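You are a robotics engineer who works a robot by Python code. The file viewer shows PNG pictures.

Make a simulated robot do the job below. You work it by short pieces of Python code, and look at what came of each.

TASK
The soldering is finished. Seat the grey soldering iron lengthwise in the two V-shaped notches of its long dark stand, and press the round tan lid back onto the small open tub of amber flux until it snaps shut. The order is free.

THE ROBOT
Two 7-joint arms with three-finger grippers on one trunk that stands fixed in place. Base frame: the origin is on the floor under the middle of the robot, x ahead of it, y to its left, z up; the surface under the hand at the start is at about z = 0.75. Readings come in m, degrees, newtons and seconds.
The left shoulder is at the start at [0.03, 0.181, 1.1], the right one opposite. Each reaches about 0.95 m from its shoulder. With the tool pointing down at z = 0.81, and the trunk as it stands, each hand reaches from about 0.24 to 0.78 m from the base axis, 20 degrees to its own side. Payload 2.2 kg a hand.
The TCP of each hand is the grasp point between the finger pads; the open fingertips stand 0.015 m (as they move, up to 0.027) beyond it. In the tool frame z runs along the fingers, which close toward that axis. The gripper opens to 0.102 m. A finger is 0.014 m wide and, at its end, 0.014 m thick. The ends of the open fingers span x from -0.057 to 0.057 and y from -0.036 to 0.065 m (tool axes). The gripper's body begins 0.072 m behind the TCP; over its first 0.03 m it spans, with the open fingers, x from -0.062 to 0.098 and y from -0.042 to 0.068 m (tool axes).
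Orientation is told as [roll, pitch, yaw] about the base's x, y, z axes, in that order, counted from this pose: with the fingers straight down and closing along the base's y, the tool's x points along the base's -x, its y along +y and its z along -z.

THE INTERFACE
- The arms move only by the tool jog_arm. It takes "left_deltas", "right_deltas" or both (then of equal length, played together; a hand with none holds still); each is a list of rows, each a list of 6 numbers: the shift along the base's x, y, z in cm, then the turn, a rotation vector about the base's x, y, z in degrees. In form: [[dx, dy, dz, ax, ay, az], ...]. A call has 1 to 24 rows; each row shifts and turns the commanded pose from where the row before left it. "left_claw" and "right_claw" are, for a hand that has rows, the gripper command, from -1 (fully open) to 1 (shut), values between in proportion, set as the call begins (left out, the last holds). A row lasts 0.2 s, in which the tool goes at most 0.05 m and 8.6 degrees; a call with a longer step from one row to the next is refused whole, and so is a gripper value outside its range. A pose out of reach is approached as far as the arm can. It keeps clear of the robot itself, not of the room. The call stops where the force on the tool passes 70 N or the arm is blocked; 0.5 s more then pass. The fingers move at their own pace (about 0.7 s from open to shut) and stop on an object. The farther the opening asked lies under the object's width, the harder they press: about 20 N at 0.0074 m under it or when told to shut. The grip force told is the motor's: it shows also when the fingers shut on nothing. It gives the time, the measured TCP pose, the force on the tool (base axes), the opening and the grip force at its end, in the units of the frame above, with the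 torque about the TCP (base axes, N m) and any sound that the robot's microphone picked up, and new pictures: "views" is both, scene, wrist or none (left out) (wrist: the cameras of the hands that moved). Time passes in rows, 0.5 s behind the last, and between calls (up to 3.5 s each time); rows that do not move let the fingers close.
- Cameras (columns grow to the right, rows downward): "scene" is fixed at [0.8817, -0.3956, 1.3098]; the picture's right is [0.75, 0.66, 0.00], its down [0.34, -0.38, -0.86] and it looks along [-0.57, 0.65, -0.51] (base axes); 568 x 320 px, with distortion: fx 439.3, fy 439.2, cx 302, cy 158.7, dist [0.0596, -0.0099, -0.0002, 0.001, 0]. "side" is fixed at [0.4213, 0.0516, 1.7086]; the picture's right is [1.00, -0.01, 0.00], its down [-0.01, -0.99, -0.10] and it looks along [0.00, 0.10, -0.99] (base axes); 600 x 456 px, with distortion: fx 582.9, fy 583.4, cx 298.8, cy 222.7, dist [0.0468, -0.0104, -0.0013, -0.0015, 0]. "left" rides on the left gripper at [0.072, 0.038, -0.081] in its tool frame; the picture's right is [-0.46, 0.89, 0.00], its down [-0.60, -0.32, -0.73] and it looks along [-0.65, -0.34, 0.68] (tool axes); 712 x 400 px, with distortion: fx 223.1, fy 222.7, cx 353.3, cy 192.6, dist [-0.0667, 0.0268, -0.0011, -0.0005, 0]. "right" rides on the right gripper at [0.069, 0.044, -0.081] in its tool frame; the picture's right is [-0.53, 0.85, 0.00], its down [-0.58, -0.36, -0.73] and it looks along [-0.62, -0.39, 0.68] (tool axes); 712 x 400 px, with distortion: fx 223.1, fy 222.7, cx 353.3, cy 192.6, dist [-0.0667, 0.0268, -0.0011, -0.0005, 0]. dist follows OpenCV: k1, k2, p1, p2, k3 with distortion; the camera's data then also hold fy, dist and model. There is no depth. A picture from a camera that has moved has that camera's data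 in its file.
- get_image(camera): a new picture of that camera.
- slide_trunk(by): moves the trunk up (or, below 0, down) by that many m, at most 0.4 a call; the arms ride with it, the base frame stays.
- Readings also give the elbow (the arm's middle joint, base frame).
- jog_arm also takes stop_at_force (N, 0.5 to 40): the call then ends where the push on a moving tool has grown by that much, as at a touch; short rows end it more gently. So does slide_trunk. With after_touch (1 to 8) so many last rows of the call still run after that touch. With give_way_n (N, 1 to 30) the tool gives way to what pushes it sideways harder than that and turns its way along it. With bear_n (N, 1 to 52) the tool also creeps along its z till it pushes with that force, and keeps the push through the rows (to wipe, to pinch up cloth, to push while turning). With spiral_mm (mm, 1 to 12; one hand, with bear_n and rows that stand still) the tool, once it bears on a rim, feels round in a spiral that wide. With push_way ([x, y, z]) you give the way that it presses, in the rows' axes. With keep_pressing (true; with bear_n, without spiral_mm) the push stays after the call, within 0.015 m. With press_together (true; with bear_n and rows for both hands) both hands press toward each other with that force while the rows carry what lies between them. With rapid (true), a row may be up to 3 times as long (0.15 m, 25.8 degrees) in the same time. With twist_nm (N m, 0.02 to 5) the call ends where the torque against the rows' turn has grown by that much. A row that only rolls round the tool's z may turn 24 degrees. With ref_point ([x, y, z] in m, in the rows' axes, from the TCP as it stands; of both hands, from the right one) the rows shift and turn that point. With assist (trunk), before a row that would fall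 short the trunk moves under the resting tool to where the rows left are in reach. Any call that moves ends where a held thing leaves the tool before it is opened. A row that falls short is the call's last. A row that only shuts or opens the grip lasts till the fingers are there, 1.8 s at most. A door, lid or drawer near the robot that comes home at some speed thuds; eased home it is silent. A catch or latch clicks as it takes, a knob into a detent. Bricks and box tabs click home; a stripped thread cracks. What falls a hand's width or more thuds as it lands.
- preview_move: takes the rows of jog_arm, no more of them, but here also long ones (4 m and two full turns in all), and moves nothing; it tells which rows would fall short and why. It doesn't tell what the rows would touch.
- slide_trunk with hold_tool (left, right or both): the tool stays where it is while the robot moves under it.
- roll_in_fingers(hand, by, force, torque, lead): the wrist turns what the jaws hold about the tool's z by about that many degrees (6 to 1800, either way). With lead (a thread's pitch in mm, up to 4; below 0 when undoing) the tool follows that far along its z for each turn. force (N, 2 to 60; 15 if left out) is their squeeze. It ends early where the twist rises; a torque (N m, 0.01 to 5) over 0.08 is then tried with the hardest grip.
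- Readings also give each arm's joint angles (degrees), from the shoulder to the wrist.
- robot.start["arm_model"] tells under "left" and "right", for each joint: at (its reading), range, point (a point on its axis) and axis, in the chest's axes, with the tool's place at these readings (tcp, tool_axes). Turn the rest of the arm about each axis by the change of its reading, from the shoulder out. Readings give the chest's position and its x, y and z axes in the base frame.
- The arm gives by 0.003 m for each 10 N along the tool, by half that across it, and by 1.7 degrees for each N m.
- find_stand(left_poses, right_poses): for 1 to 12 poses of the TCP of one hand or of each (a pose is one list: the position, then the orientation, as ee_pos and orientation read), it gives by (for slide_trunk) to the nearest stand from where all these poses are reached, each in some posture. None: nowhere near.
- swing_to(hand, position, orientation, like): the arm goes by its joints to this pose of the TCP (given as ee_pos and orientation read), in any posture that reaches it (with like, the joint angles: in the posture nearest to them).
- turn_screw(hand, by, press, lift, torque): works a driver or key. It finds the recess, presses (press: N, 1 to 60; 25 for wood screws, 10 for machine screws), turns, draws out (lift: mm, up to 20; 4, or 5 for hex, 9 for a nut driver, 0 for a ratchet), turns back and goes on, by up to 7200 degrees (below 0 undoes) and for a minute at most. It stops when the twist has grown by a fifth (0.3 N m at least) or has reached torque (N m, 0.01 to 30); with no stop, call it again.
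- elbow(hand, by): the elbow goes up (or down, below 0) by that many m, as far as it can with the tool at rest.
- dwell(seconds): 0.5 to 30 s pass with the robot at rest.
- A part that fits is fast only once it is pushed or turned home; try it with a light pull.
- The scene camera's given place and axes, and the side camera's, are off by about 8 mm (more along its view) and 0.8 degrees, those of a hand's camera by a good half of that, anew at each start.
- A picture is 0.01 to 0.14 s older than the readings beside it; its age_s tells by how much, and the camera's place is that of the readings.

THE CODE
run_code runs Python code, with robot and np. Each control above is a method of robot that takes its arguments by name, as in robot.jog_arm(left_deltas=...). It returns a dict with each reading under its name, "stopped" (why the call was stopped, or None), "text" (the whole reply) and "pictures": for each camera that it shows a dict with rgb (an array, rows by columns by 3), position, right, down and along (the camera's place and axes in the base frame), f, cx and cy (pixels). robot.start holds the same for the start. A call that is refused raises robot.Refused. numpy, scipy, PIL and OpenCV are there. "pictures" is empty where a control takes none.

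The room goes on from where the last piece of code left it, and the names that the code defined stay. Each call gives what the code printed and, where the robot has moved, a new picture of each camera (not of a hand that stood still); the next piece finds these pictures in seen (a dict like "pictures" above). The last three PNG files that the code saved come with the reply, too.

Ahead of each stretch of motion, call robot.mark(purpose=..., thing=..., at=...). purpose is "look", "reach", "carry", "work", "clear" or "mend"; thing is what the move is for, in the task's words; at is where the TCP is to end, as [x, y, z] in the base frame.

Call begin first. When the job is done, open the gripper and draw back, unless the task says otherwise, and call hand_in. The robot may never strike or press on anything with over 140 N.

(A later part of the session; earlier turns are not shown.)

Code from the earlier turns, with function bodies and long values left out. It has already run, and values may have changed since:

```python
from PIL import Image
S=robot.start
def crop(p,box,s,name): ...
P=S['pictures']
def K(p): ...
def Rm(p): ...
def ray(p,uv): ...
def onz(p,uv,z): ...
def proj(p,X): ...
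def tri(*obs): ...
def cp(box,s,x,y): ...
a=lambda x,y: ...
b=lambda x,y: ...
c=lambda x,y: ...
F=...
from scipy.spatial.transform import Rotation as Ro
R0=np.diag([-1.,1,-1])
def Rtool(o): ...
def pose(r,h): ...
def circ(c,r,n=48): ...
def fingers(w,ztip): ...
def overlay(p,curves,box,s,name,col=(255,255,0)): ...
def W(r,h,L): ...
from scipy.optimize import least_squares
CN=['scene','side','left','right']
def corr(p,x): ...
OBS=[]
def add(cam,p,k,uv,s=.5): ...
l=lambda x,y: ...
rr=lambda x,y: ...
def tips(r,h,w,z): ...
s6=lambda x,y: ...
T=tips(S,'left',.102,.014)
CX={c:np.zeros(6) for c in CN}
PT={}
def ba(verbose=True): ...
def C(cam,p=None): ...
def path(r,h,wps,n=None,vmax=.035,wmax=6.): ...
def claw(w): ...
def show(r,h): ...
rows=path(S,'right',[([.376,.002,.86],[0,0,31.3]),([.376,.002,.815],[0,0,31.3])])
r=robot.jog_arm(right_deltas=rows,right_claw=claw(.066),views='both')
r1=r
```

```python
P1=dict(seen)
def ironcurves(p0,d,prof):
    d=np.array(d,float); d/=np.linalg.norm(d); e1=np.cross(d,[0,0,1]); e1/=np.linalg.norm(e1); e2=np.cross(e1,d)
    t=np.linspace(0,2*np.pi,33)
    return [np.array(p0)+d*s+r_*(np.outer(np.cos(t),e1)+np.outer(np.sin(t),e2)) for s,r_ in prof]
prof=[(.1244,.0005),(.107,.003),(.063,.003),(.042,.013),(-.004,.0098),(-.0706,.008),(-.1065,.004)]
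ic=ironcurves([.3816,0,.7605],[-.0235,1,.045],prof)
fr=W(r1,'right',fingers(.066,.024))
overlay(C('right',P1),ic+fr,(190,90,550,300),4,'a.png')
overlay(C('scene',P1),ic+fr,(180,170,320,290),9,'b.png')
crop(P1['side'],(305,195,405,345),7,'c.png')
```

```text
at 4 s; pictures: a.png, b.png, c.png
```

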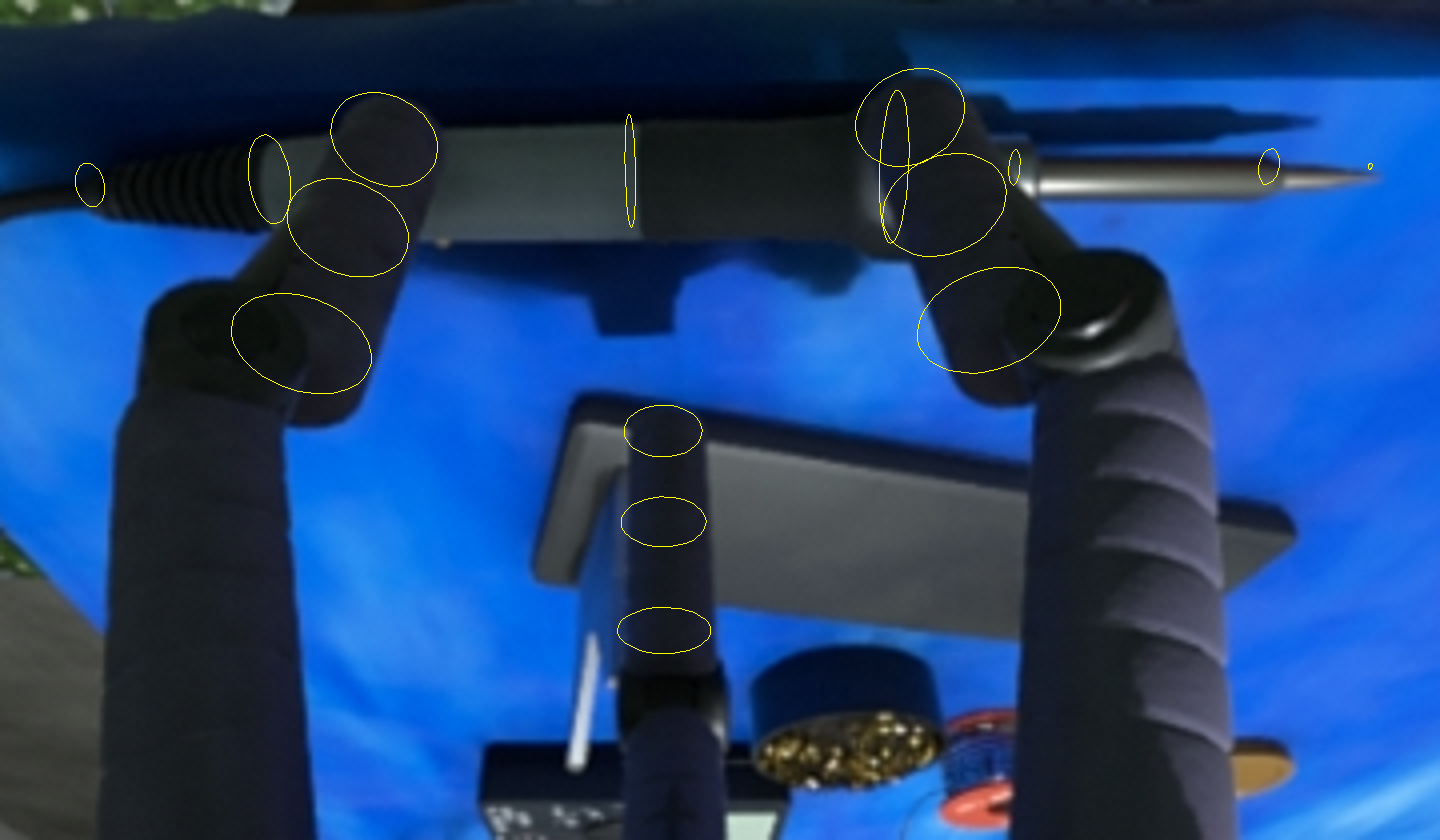

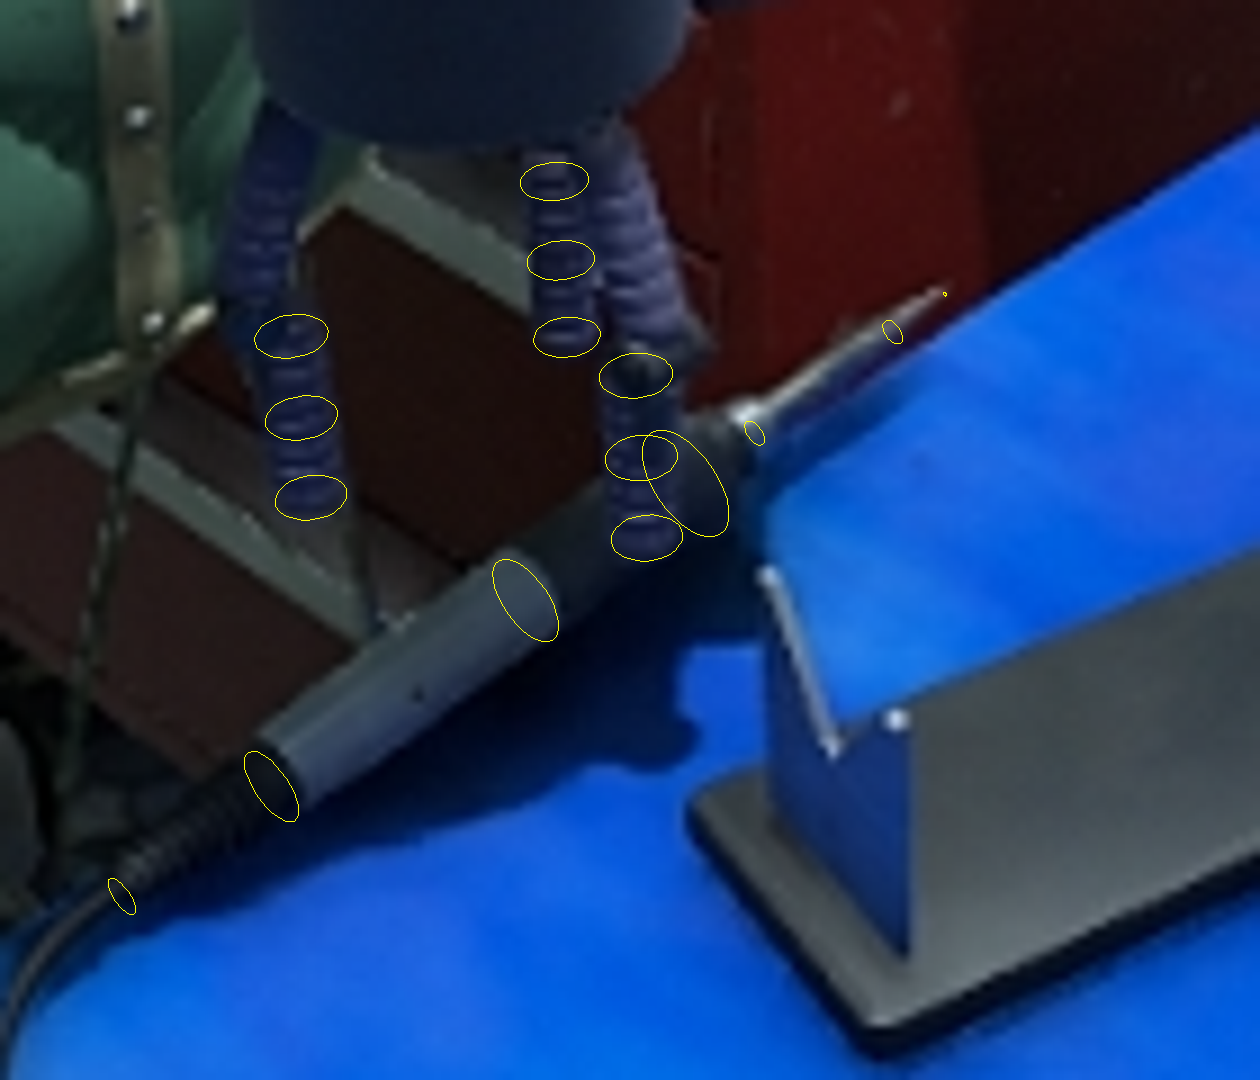

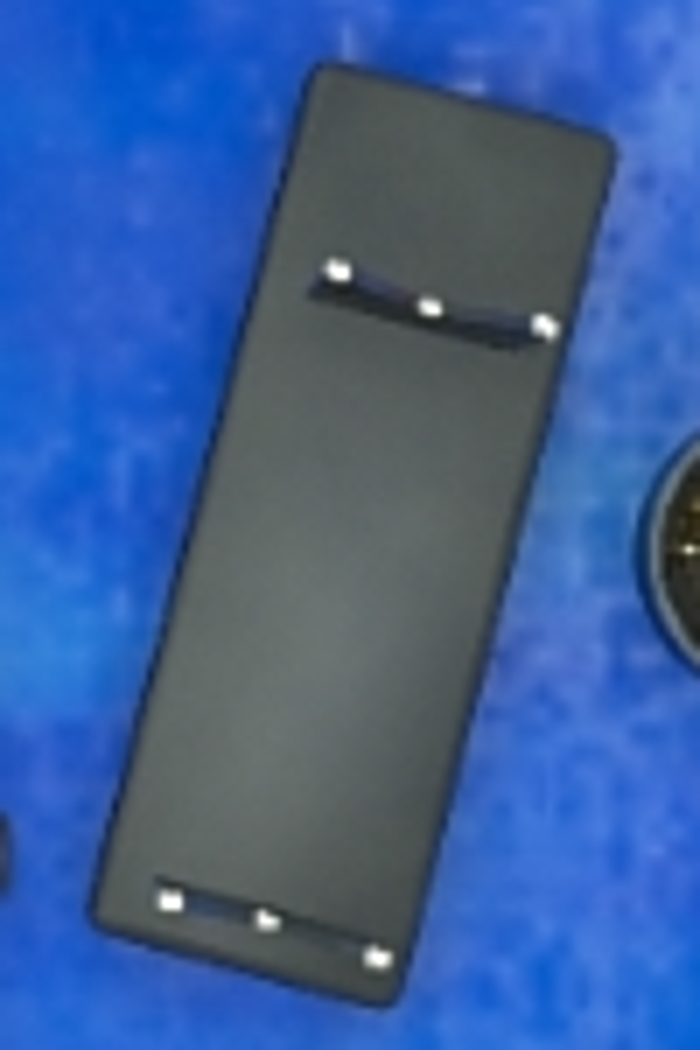

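```python
w1=lambda x,y:cp((190,90),4,x,y); s9=lambda x,y:cp((180,170),9,x,y); d7=lambda x,y:cp((305,195),7,x,y)
add('right',P1['right'],'tip',w1(1379,177),.7); add('right',P1['right'],'nearV_L',w1(576,766),.6); add('right',P1['right'],'nearV_c',w1(592,637),.8); add('right',P1['right'],'nearV_R',w1(613,683),.8)
add('scene',P1['scene'],'nearV_R',s9(897,718),.4); add('side',P1['side'],'nearV_R',d7(377,957),.4)
for X,uv in zip(tips(r1,'right',.066,.023),[s9(567,332),s9(648,535),s9(312,494)]): add('scene',P1['scene'],X,uv,.7)
ba()
robot.mark(purpose="reach",thing="grey soldering iron",at=[.3762,.002,.7805])
rows=path(r1,'right',[([.3762,.002,.7805],[0,0,31.3])],n=5)
r=robot.jog_arm(right_deltas=rows,stop_at_force=6); show(r,'right')
if r['stopped'] is None:
    r=robot.jog_arm(right_deltas=[[0]*6],right_claw=1,views='both'); show(r,'right')
r2=r
```

```text
scene [0.0013 0.01   0.0046] [0.0232 0.1641 0.3015]
side [0.0021 0.0031 0.0022] [-0.0517  0.4051  0.2419]
left [ 0.0006 -0.0024  0.0036] [ 0.269  -0.0829  0.1581]
right [0.0004 0.0006 0.0023] [ 0.4945  0.2835 -0.1234]
base far R [0.5703 0.1603 0.7581] [0.002  0.0026 0.0042]
base near L [ 0.4475 -0.0207  0.7581] [0.0022 0.0021 0.004 ]
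farV_L [0.4994 0.1242 0.8277] [0.0007 0.0008 0.0009]
farV_R [0.5441 0.1112 0.8274] [0.0007 0.0007 0.001 ]
farV_c [0.5221 0.1175 0.8025] [0.0008 0.0008 0.001 ]
grey/white [ 0.3821 -0.0035  0.7668] [0.0023 0.0021 0.0041]
lid [0.6997 0.249  0.7554] [0.0011 0.0012 0.0014]
nearV_L [ 0.4623 -0.0105  0.8338] [0.0007 0.0006 0.0009]
nearV_R [ 0.5054 -0.0203  0.8119] [0.0015 0.0016 0.003 ]
nearV_c [ 0.4855 -0.0173  0.7943] [0.0007 0.0006 0.0009]
relief end [ 0.3846 -0.1057  0.7611] [0.0023 0.0019 0.0039]
solder [0.6593 0.1331 0.7788] [0.0009 0.0009 0.0011]
tip [0.379  0.1241 0.7686] [0.0006 0.0007 0.0008]
tub [0.4998 0.3104 0.7707] [0.0009 0.001  0.0014]
white end [ 0.3838 -0.0689  0.7676] [0.0023 0.002  0.0039]
rms 2.90177363950023 [('scene', 'nearV_L', array([ -1.3, -19.2])), ('right', 'nearV_L', array([12.3, -1.9])), ('right', 'nearV_R', array([-10.4,  17.6])), ('scene', 'nearV_R', array([0.8, 3.9])), ('side', 'nearV_R', array([-3.7, -5.1]))]
stopped: None
{'right_ee_pos': [0.3758, 0.0035, 0.7798], 'right_orientation': [-0.1, 0.1, 31.3], 'right_force': [0.0, -0.5, 0.0], 'right_moment': [-0.02, -0.03, -0.04], 'right_grip_width': 0.0636, 'right_grip_force': 0.0, 'right_joint angles': [-22.4, 31.6, 37.3, 103.1, -50.9, 24.2, 40.6], 'right_elbow': [0.2954, -0.1445, 1.3153], "right joints allow a turn about the tool's z of": [150.0, -220.0]}
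['time: 5.8', "right joints allow a turn about the tool's z of: [150.0, -220.0]", 'trunk travel left (down, up): [-0.184, 0.356]', 'chest position: [0.0037, 0.0015, 1.0983]']
stopped: None
{'right_ee_pos': [0.3757, 0.0033, 0.7794], 'right_orientation': [-0.1, 0.3, 31.3], 'right_force': [0.4, 0.3, 0.6], 'right_mean force': [0.15, 0.08, 0.02], 'right_moment': [0.0, -0.01, 0.02], 'right_grip_width': 0.0274, 'right_grip_force': 18.1, 'right_joint angles': [-22.4, 31.8, 37.2, 103.0, -50.7, 24.4, 40.4], 'right_elbow': [0.2946, -0.1456, 1.3163], "right joints allow a turn about the tool's z of": [150.0, -220.0]}
['time: 7.1', "right joints allow a turn about the tool's z of: [150.0, -220.0]", 'trunk travel left (down, up): [-0.184, 0.356]', 'chest position: [0.0037, 0.0016, 1.0983]']
at 7 s; pictures: scene, right, side
```

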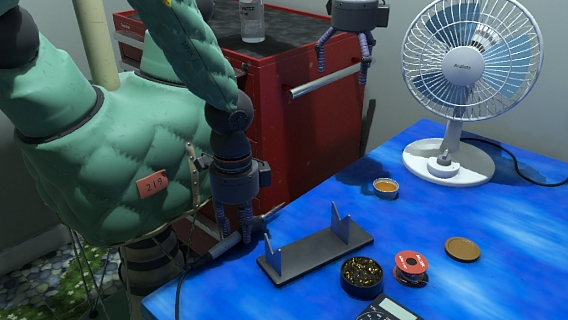

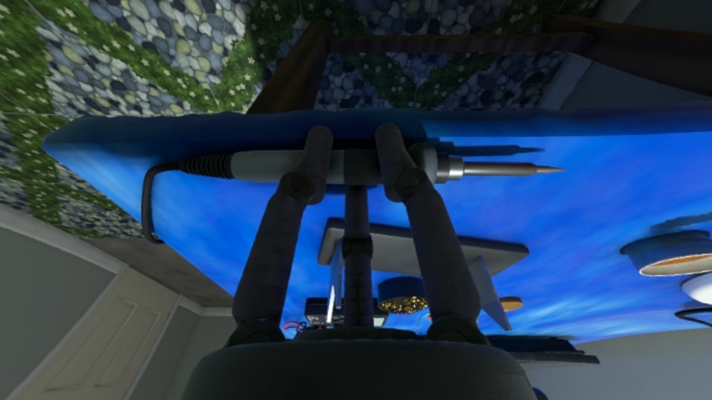

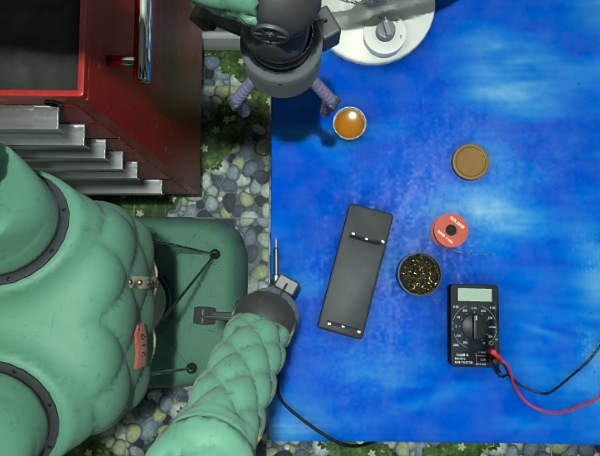

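```python
P2=dict(seen)
for i,o in enumerate(OBS):
    if o[1] is P1['right'] and isinstance(o[2],str) and o[2] in('nearV_L','nearV_R'):
        OBS[i]=(o[0],o[1],'nearV_R' if o[2]=='nearV_L' else 'nearV_L',o[3],o[4])
PT.clear(); ba()
g=robot.get_image(camera='right'); print(g.keys()); print(g['text'])
ic=ironcurves([.3816,0,.7625],[-.0235,1,.045],prof)
overlay(C('right',P2),ic+W(r2,'right',fingers(.031,.027)),(150,100,590,260),3,'a.png')
overlay(C('scene',P2),ic,(180,170,320,290),8,'b.png')
overlay(C('side',P2),ic,(245,225,315,300),10,'c.png')
```

```text
scene [0.0013 0.0098 0.0048] [0.0333 0.1449 0.4087]
side [0.0018 0.0017 0.0021] [0.0064 0.3824 0.3181]
left [ 0.0004 -0.0023  0.0036] [ 0.2321 -0.1808  0.1141]
right [0.0002 0.0012 0.002 ] [ 0.2491  0.3127 -0.3181]
base far R [0.5704 0.161  0.7581] [0.002  0.0026 0.0042]
base near L [ 0.4478 -0.0202  0.7578] [0.0022 0.002  0.004 ]
farV_L [0.4995 0.1247 0.8276] [0.0007 0.0007 0.0009]
farV_R [0.5441 0.1121 0.8273] [0.0007 0.0007 0.001 ]
farV_c [0.5222 0.1181 0.8024] [0.0008 0.0008 0.001 ]
grey/white [ 0.3823 -0.0031  0.7665] [0.0023 0.0021 0.0041]
lid [0.6997 0.2498 0.7556] [0.001  0.0012 0.0014]
nearV_L [ 0.4632 -0.0103  0.8175] [0.0006 0.0005 0.0007]
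nearV_R [ 0.5073 -0.022   0.8174] [0.0007 0.0006 0.0007]
nearV_c [ 0.4852 -0.0168  0.7937] [0.0007 0.0005 0.0009]
relief end [ 0.385  -0.1054  0.7608] [0.0023 0.0019 0.0039]
solder [0.6594 0.1339 0.7787] [0.0009 0.0009 0.0011]
tip [0.3792 0.1245 0.7686] [0.0006 0.0007 0.0008]
tub [0.4997 0.311  0.7708] [0.0009 0.001  0.0014]
white end [ 0.3842 -0.0686  0.7673] [0.0023 0.0019 0.0039]
rms 0.448637596041162 []
dict_keys(['stopped', 'text', 'taken', 'pictures'])
taken
at 7 s; pictures: a.png, b.png, c.png
```

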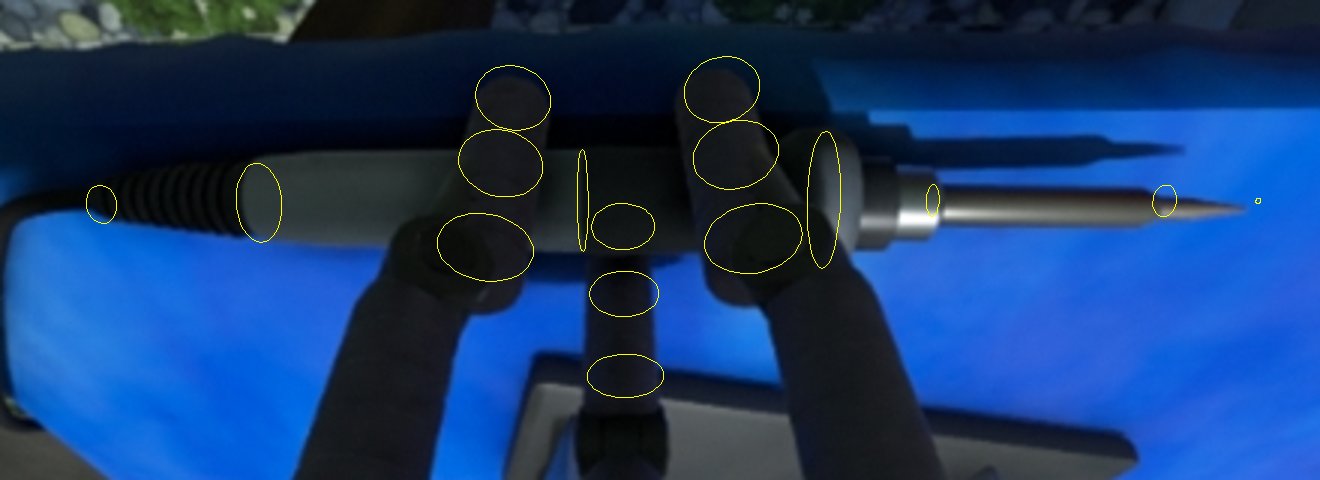

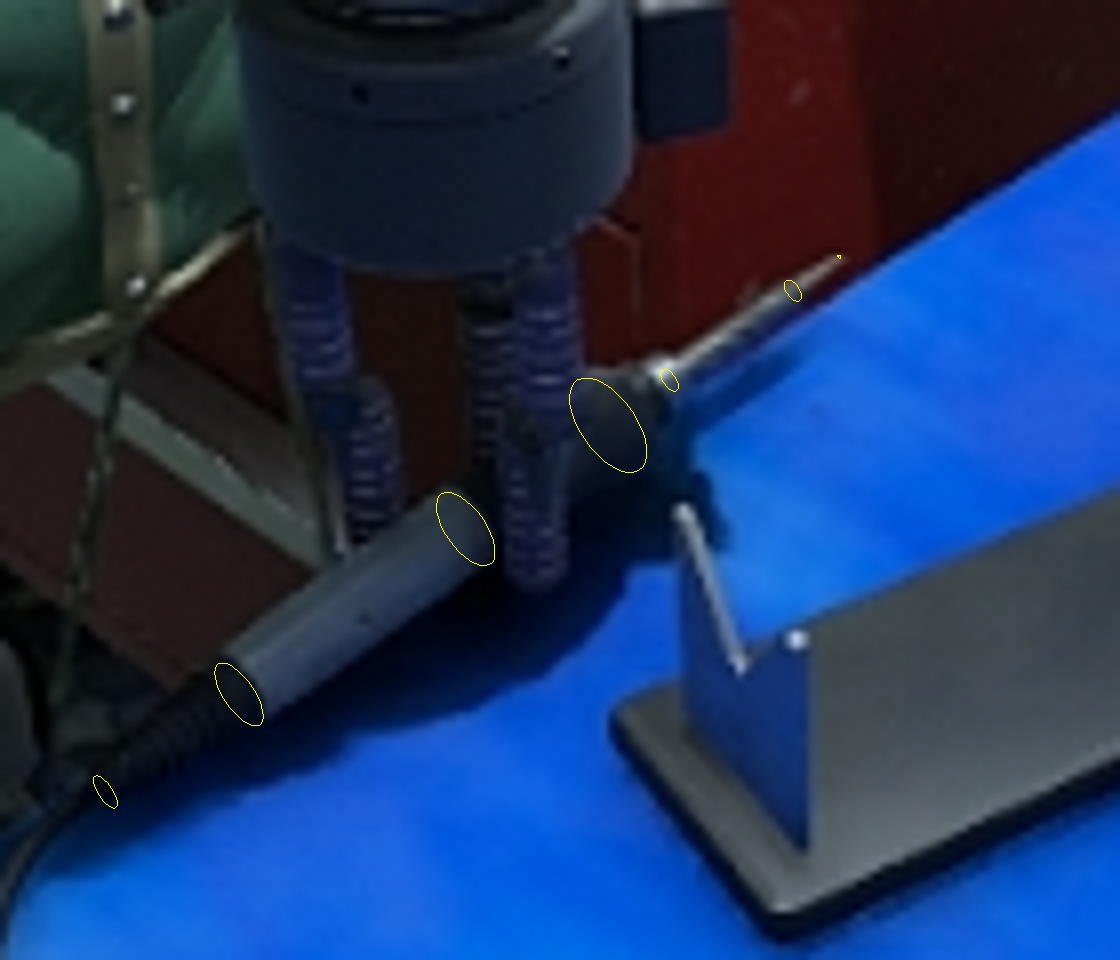

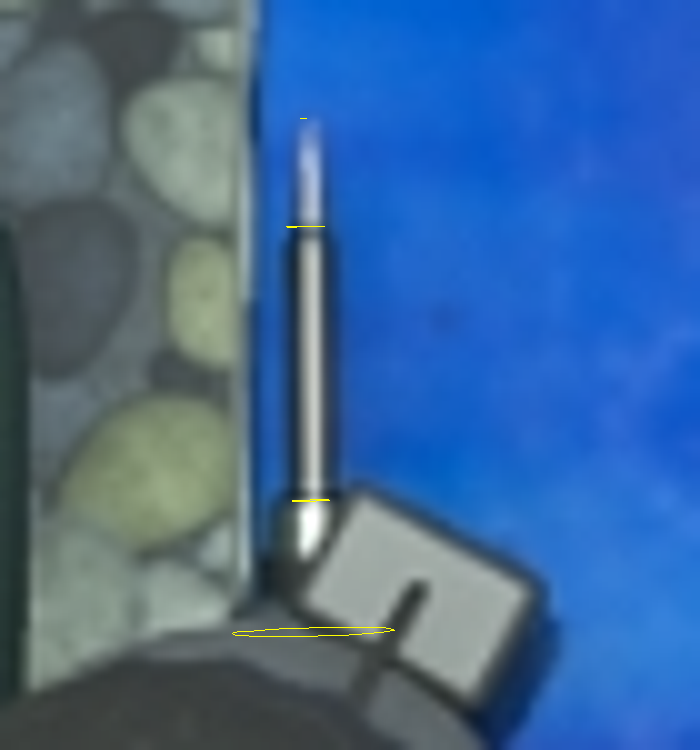

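```python
t2,R2=pose(r2,'right')
ip=np.array([.3820,0,.7627]); idir=np.array([-.02,1,.045]); idir/=np.linalg.norm(idir)
ip_t=R2.T@(ip-t2); id_t=R2.T@idir
nV=np.array([.4852,-.0165,.8058]); fV=np.array([.5220,.1183,.8064]); sd=(fV-nV)/np.linalg.norm(fV-nV)
def frame(d):
    e1=np.cross(d,[0,0,1]); e1/=np.linalg.norm(e1); return np.c_[e1,d,np.cross(e1,d)]
Rd=frame(sd)@frame(idir).T; Rg=Rd@R2
tg=nV+sd*.054-Rg@ip_t
og=Ro.from_matrix(Rg@R0).as_euler('xyz',degrees=True); print(tg,og)
robot.mark(purpose="carry",thing="grey soldering iron",at=[float(v) for v in tg])
rows=path(r2,'right',[(t2+[.002,0,.05],r2['right_orientation']),(t2+[.035,.01,.092],(2*np.array(r2['right_orientation'])+og)/3),(tg+[-.004,-.001,.052],og),(tg+[0,0,.018],og)],vmax=.025)
print(len(rows))
r=robot.jog_arm(right_deltas=rows+[[0]*6]*2,views='both'); show(r,'right'); r3=r
```

```text
[0.4945 0.0412 0.8226] [-2.1153  1.47   14.8536]
14
stopped: None
{'right_ee_pos': [0.4952, 0.0401, 0.8418], 'right_orientation': [-2.0, 1.3, 14.8], 'right_force': [0.1, -0.2, -1.6], 'right_mean force': [0.0, -0.27, -1.17], 'right_moment': [0.01, -0.01, 0.0], 'right_grip_width': 0.0274, 'right_grip_force': 18.5, 'right_joint angles': [-24.0, 42.3, 22.9, 86.6, -30.4, 42.4, 34.4], 'right_elbow': [0.3134, -0.1256, 1.3144], "right joints allow a turn about the tool's z of": [140.0, -200.0]}
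['time: 10.4', "right joints allow a turn about the tool's z of: [140.0, -200.0]", 'trunk travel left (down, up): [-0.184, 0.356]', 'chest position: [0.0041, 0.0017, 1.0983]']
at 10 s; pictures: scene, right, side
```

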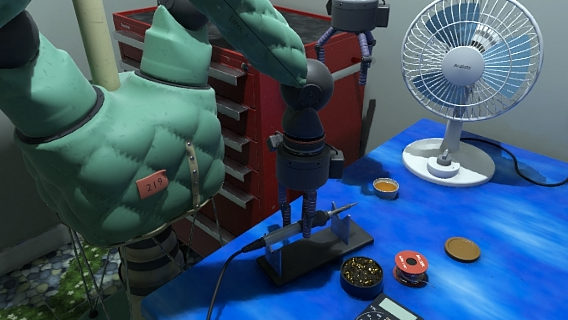

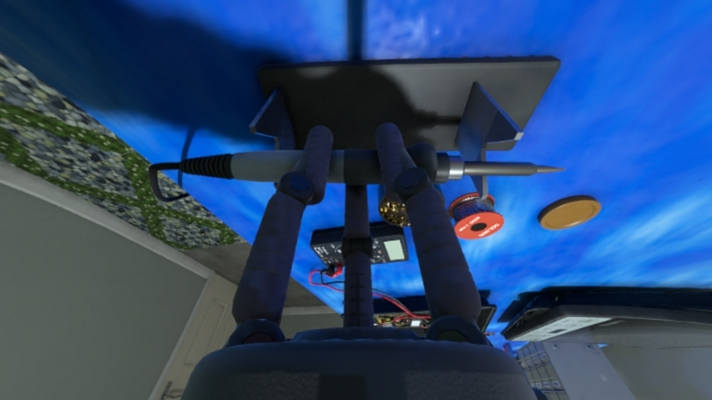

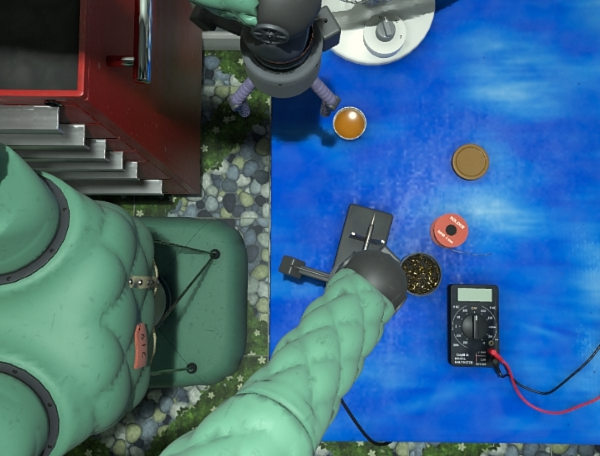

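```python
P3=dict(seen); t3,R3=pose(r3,'right')
ic=ironcurves(t3+R3@ip_t,R3@id_t,prof+[(-.054,.0093),(.086,.0037)])
V=[np.array([PT['nearV_L'],PT['nearV_c'],PT['nearV_R']]),np.array([PT['farV_L'],PT['farV_c'],PT['farV_R']])]
overlay(C('right',P3),ic+V,(150,50,620,250),3,'a.png')
overlay(C('scene',P3),ic+V,(230,180,390,295),8,'b.png')
overlay(C('side',P3),ic+V,(335,195,405,270),10,'c.png')
```

```text
at 10 s; pictures: a.png, b.png, c.png
```

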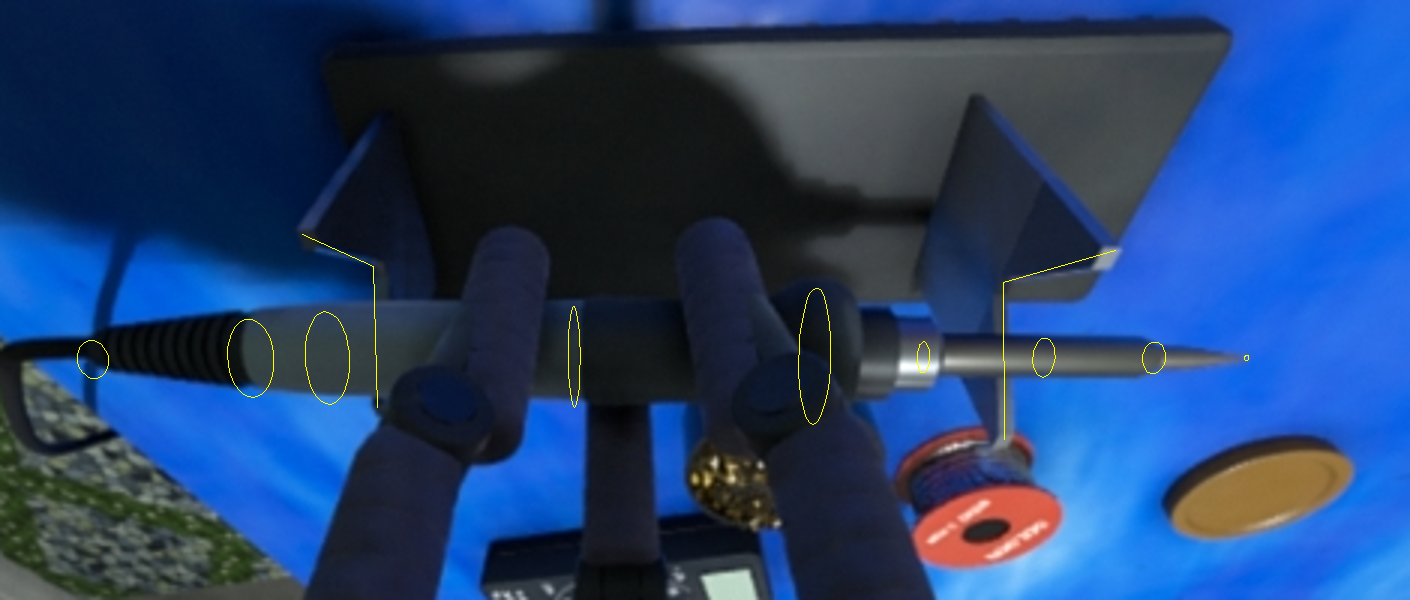

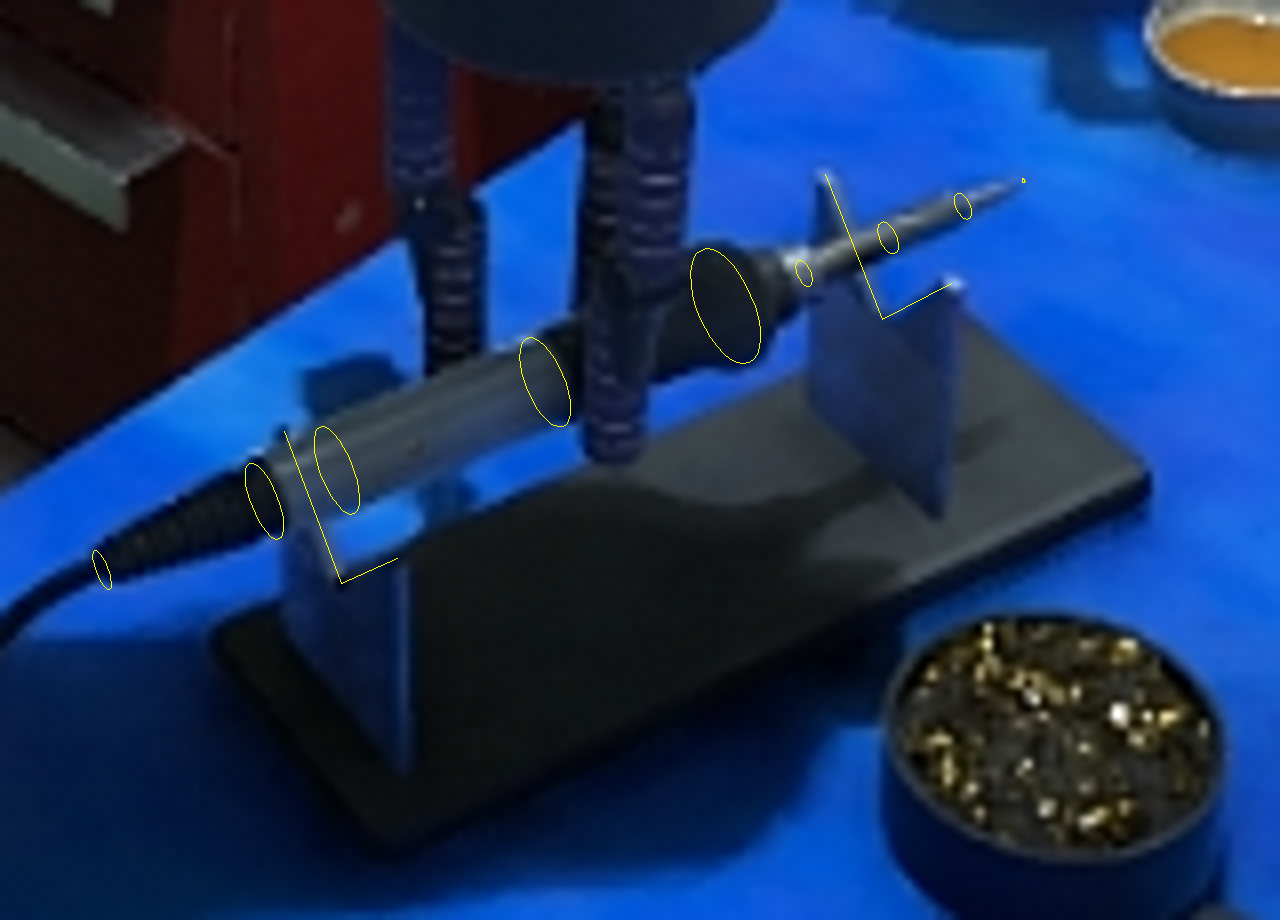

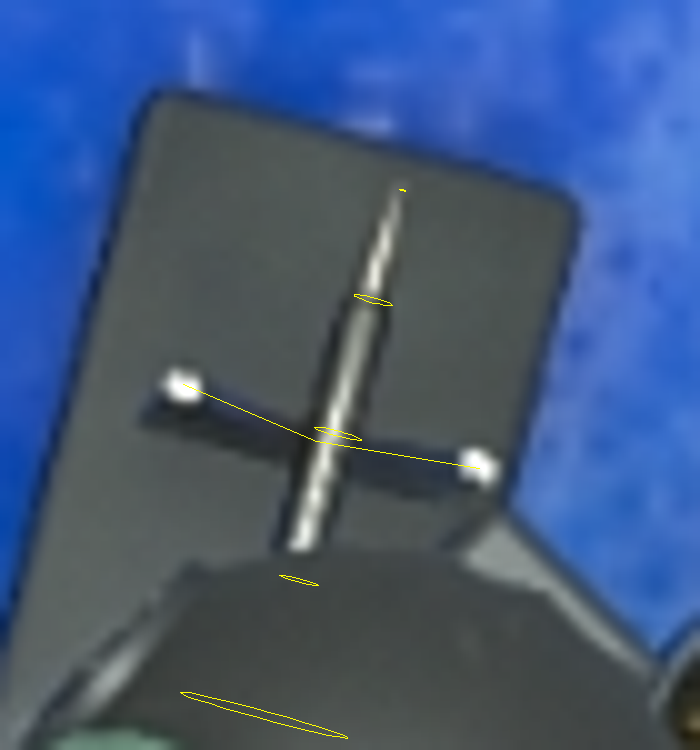

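```python
rows=[[-.02,.04,-.5,0,0,0],[-.02,.04,-.5,0,0,0],[0,.03,-.4,0,0,0],[0,0,-.2,0,0,0]]+[[0,0,-.1,0,0,0]]*9
r=robot.jog_arm(right_deltas=rows,stop_at_force=2.5,views='both'); show(r,'right'); r4=r
P4=r['pictures']; print(P4.keys())
crop(P4['right'],(150,50,620,250),3,'a.png'); crop(P4['scene'],(230,180,390,295),8,'b.png')
```

```text
stopped: stopped in row 7 (right hand): the force on the tool changed by as much as was asked; the commanded pose now lies on the row's line, as far along as the tool got
{'right_ee_pos': [0.4956, 0.0418, 0.8262], 'right_orientation': [-2.0, 1.3, 14.9], 'right_force': [0.5, 0.6, -0.8], 'right_moment': [-0.02, -0.02, 0.08], 'right_grip_width': 0.0274, 'right_grip_force': 18.2, 'right_joint angles': [-23.5, 43.8, 23.6, 85.7, -31.4, 41.2, 35.1], 'right_elbow': [0.3223, -0.1209, 1.3055], "right joints allow a turn about the tool's z of": [140.0, -210.0]}
['time: 12.3', "right joints allow a turn about the tool's z of: [140.0, -210.0]", 'trunk travel left (down, up): [-0.184, 0.356]', 'chest position: [0.0041, 0.0017, 1.0982]', "stopped in row 7 (right hand): the force on the tool changed by as much as was asked; the commanded pose now lies on the row's line, as far along as the tool got"]
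dict_keys(['scene', 'right'])
at 12 s; pictures: scene, right, side, a.png, b.png
```

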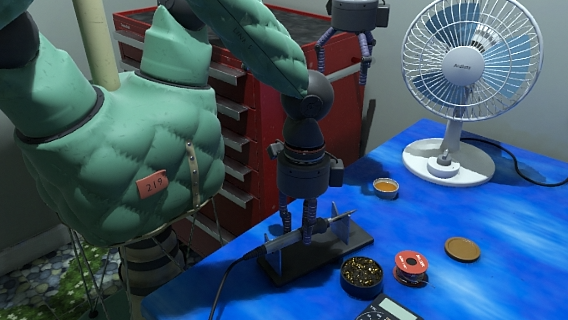

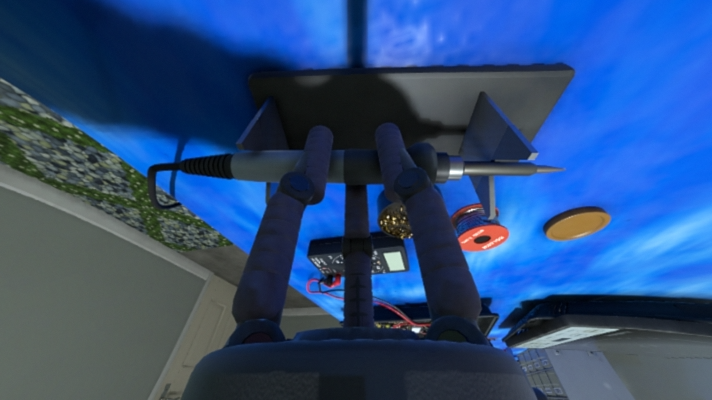

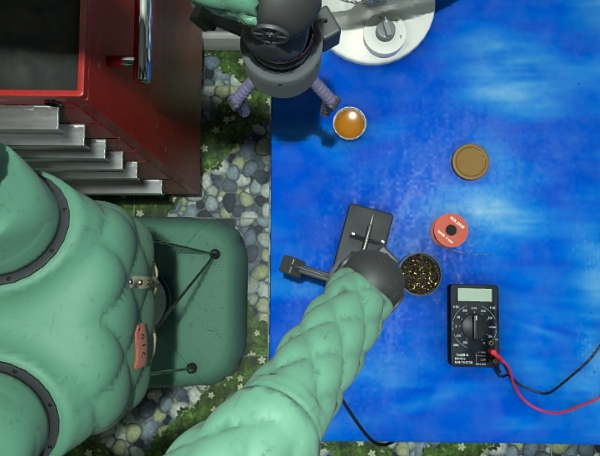

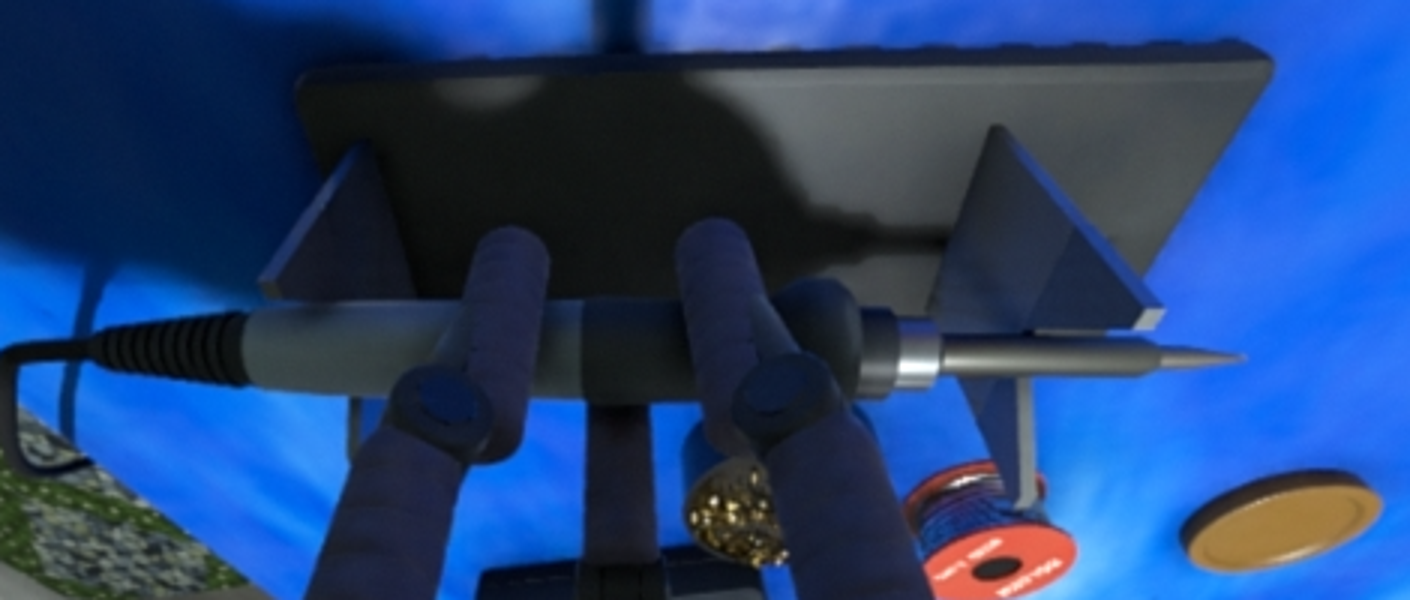

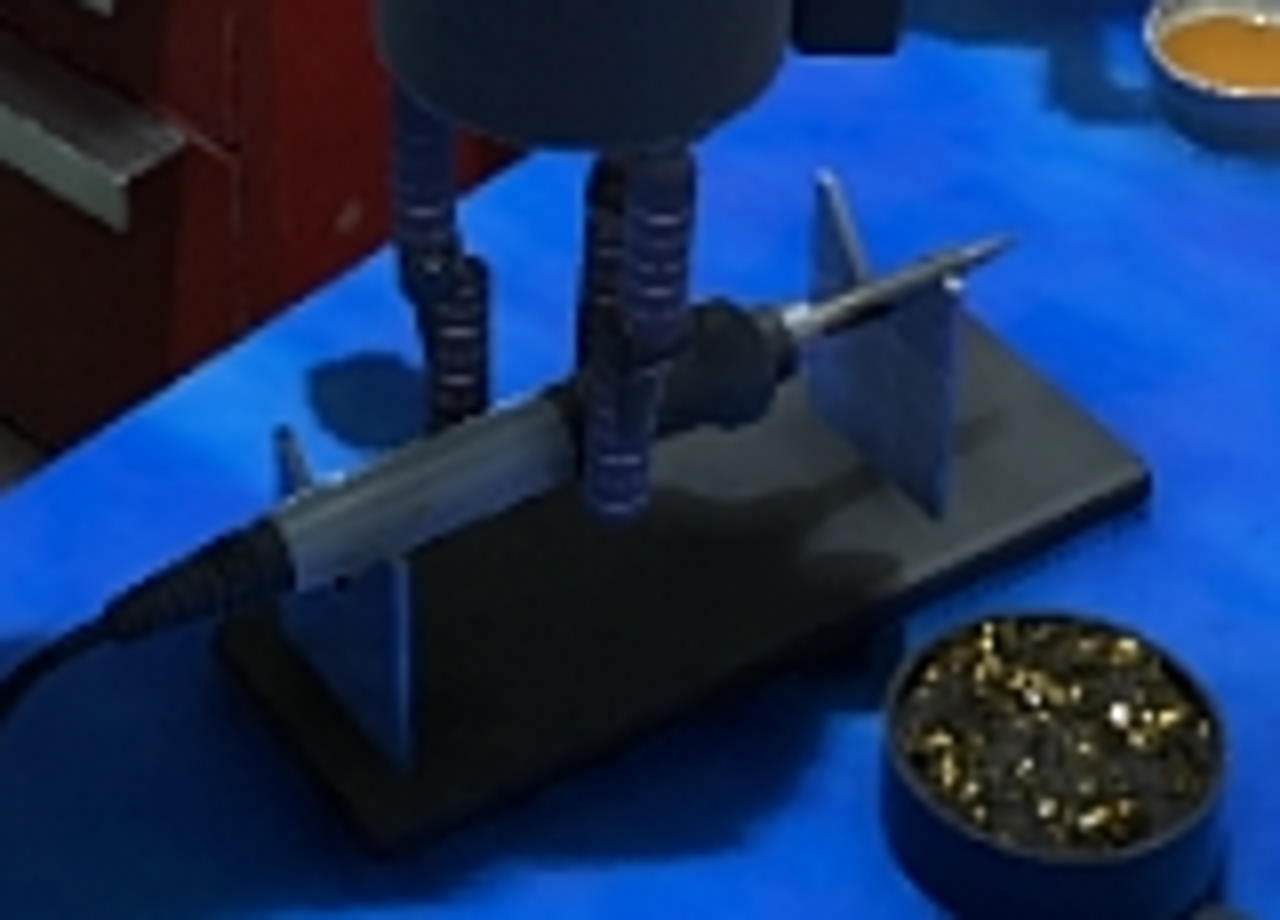

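```python
robot.mark(purpose="clear",thing="grey soldering iron",at=[.46,-.12,.98])
r=robot.jog_arm(right_deltas=[[0]*6],right_claw=claw(.064)); show(r,'right')
t,_=pose(r,'right'); o=r['right_orientation']
rows=path(r,'right',[(t+[-.002,0,.08],o),([.46,-.12,.98],[0,0,14.9])])
r=robot.jog_arm(right_deltas=rows,views='both'); show(r,'right'); r5=r
P5={'scene':r['pictures']['scene'],'right':r['pictures']['right'],'side':robot.get_image(camera='side')['pictures']['side']}
crop(P5['side'],(305,195,405,385),5,'a.png'); crop(P5['scene'],(230,180,390,295),8,'b.png')
```

```text
stopped: None
{'right_ee_pos': [0.4945, 0.0423, 0.8259], 'right_orientation': [-2.0, 1.4, 14.9], 'right_force': [1.0, 0.5, 0.0], 'right_mean force': [0.1, 0.13, -0.4], 'right_moment': [-0.06, -0.04, -0.01], 'right_grip_width': 0.0618, 'right_grip_force': 0.0, 'right_joint angles': [-23.6, 43.9, 23.6, 85.7, -31.4, 41.2, 35.2], 'right_elbow': [0.3223, -0.1209, 1.3055], "right joints allow a turn about the tool's z of": [140.0, -210.0]}
['time: 13.0', "right joints allow a turn about the tool's z of: [140.0, -210.0]", 'trunk travel left (down, up): [-0.184, 0.356]', 'chest position: [0.004, 0.0018, 1.0983]']
stopped: None
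{'right_ee_pos': [0.4609, -0.1212, 0.981], 'right_orientation': [0.1, -0.1, 15.0], 'right_force': [0.3, -0.9, 0.2], 'right_moment': [0.03, -0.02, -0.02], 'right_grip_width': 0.0624, 'right_grip_force': 0.1, 'right_joint angles': [-12.4, 13.9, 19.2, 105.2, -26.1, 48.9, 16.0], 'right_elbow': [0.2064, -0.2544, 1.4127], "right joints allow a turn about the tool's z of": [150.0, -190.0]}
['time: 15.9', "right joints allow a turn about the tool's z of: [150.0, -190.0]", 'trunk travel left (down, up): [-0.184, 0.356]', 'chest position: [0.0036, 0.0009, 1.0983]']
at 16 s; pictures: scene, right, side, a.png, b.png
```

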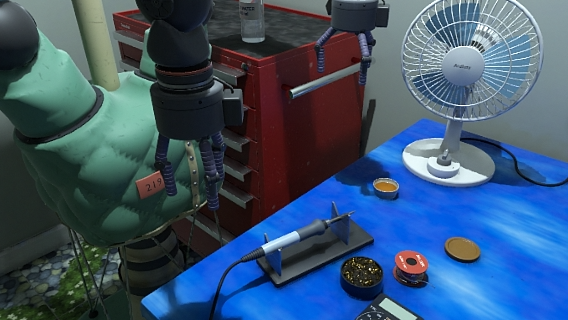

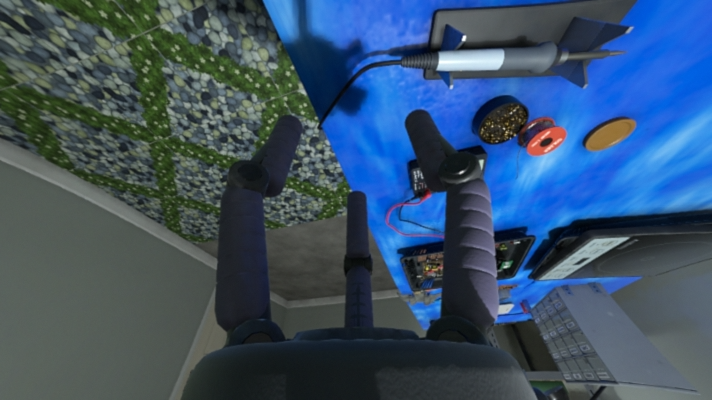

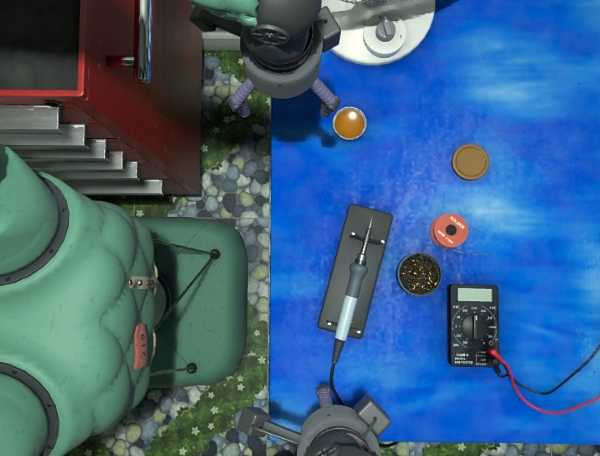

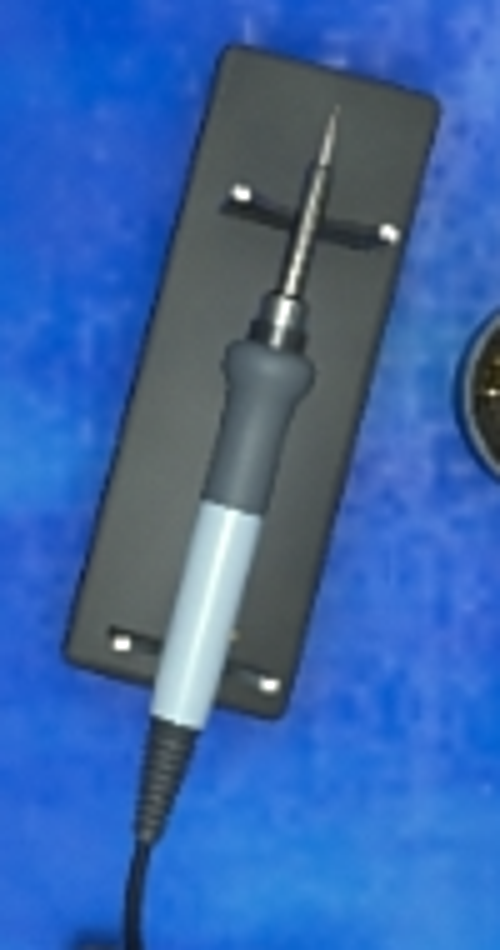

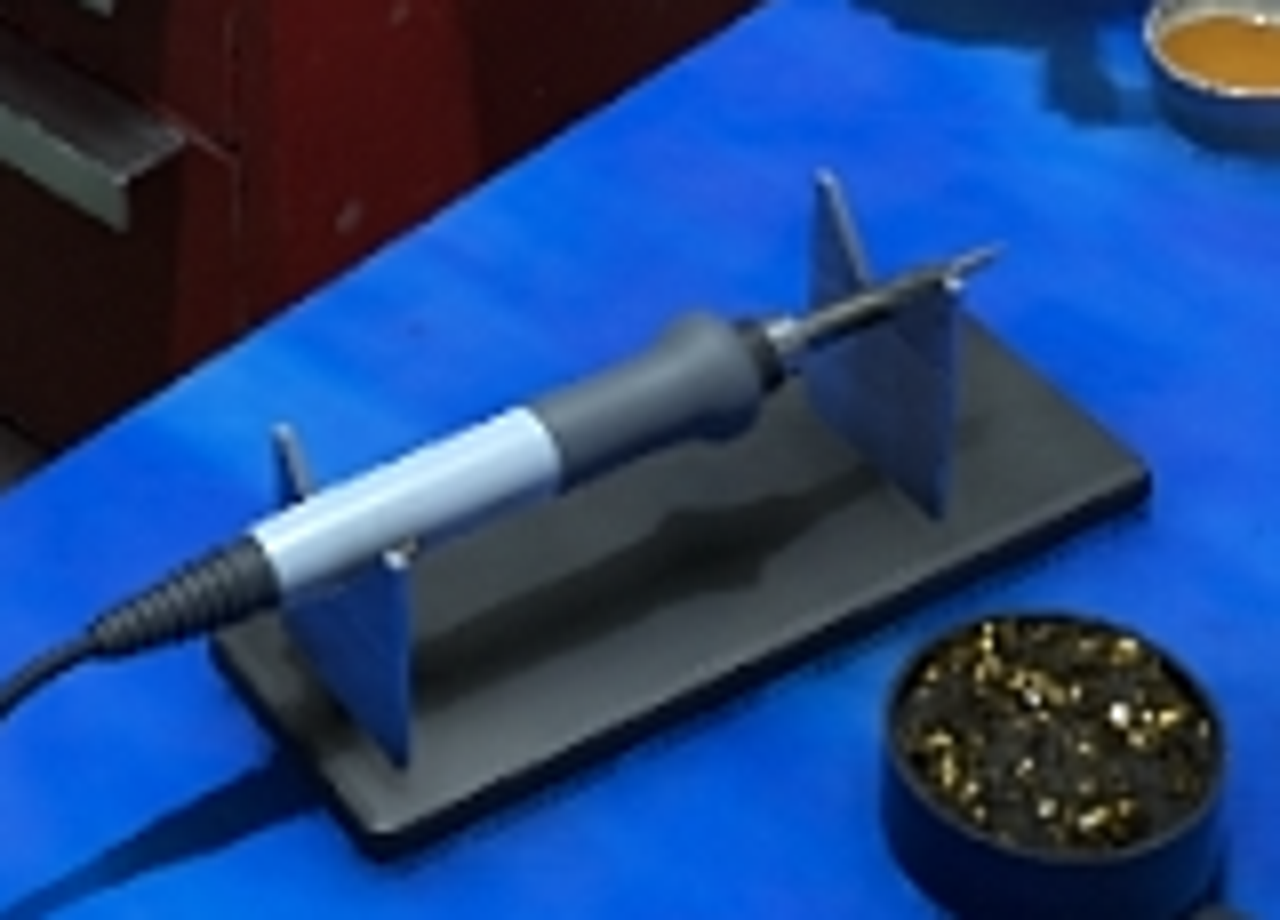

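```python
print('fan hub',tri((C('scene'),(462,67)),(C('left'),(620,251))))
print('fan knob',tri((C('scene'),(444,160)),(C('left'),(508,107)),(C('side'),(386,31))))
from scipy.ndimage import map_coordinates
lidc=[circ([.6997,.2498,.7556],.0295),circ([.6997,.2498,.748],.0295)]
tubc=[circ([.4997,.311,.7708],.027),circ([.4997,.311,.748],.025)]
def tile(items,curves,name,half=.045,size=420):
    ims=[]
    for p in items:
        c0=np.mean(curves[0],0); uv=proj(p,np.vstack([circ(c0,half),circ(c0-[0,0,.02],half)])); m=(uv.max(0)+uv.min(0))/2; h=int((uv.max(0)-uv.min(0)).max()/2)+1
        box=(int(m[0])-h,int(m[1])-h,int(m[0])+h,int(m[1])+h); s=max(1,int(np.ceil(size/(2*h))))
        overlay(p,curves,box,s,'/tmp/t.jpg'); i1=Image.open('/tmp/t.jpg').resize((size,size),Image.LANCZOS)
        i2=Image.fromarray(p['rgb']).crop(box).resize((size,size),Image.BICUBIC); ims.append(np.vstack([np.array(i1),np.array(i2)]))
    Image.fromarray(np.hstack(ims)).save(name)
tile([C('side',P5),C('scene',P5),C('right',P4),C('left')],lidc,'a.png',.04,380)
tile([C('side',P5),C('scene',P5),C('right',P1),C('left')],tubc,'b.png',.04,380)
```

```text
fan hub (array([0.5625, 0.4403, 1.0119]), [0.0001, 0.0001])
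fan knob (array([0.5587, 0.456 , 0.7921]), [0.0008, 0.001, 0.0002])
at 16 s; pictures: a.png, b.png
```

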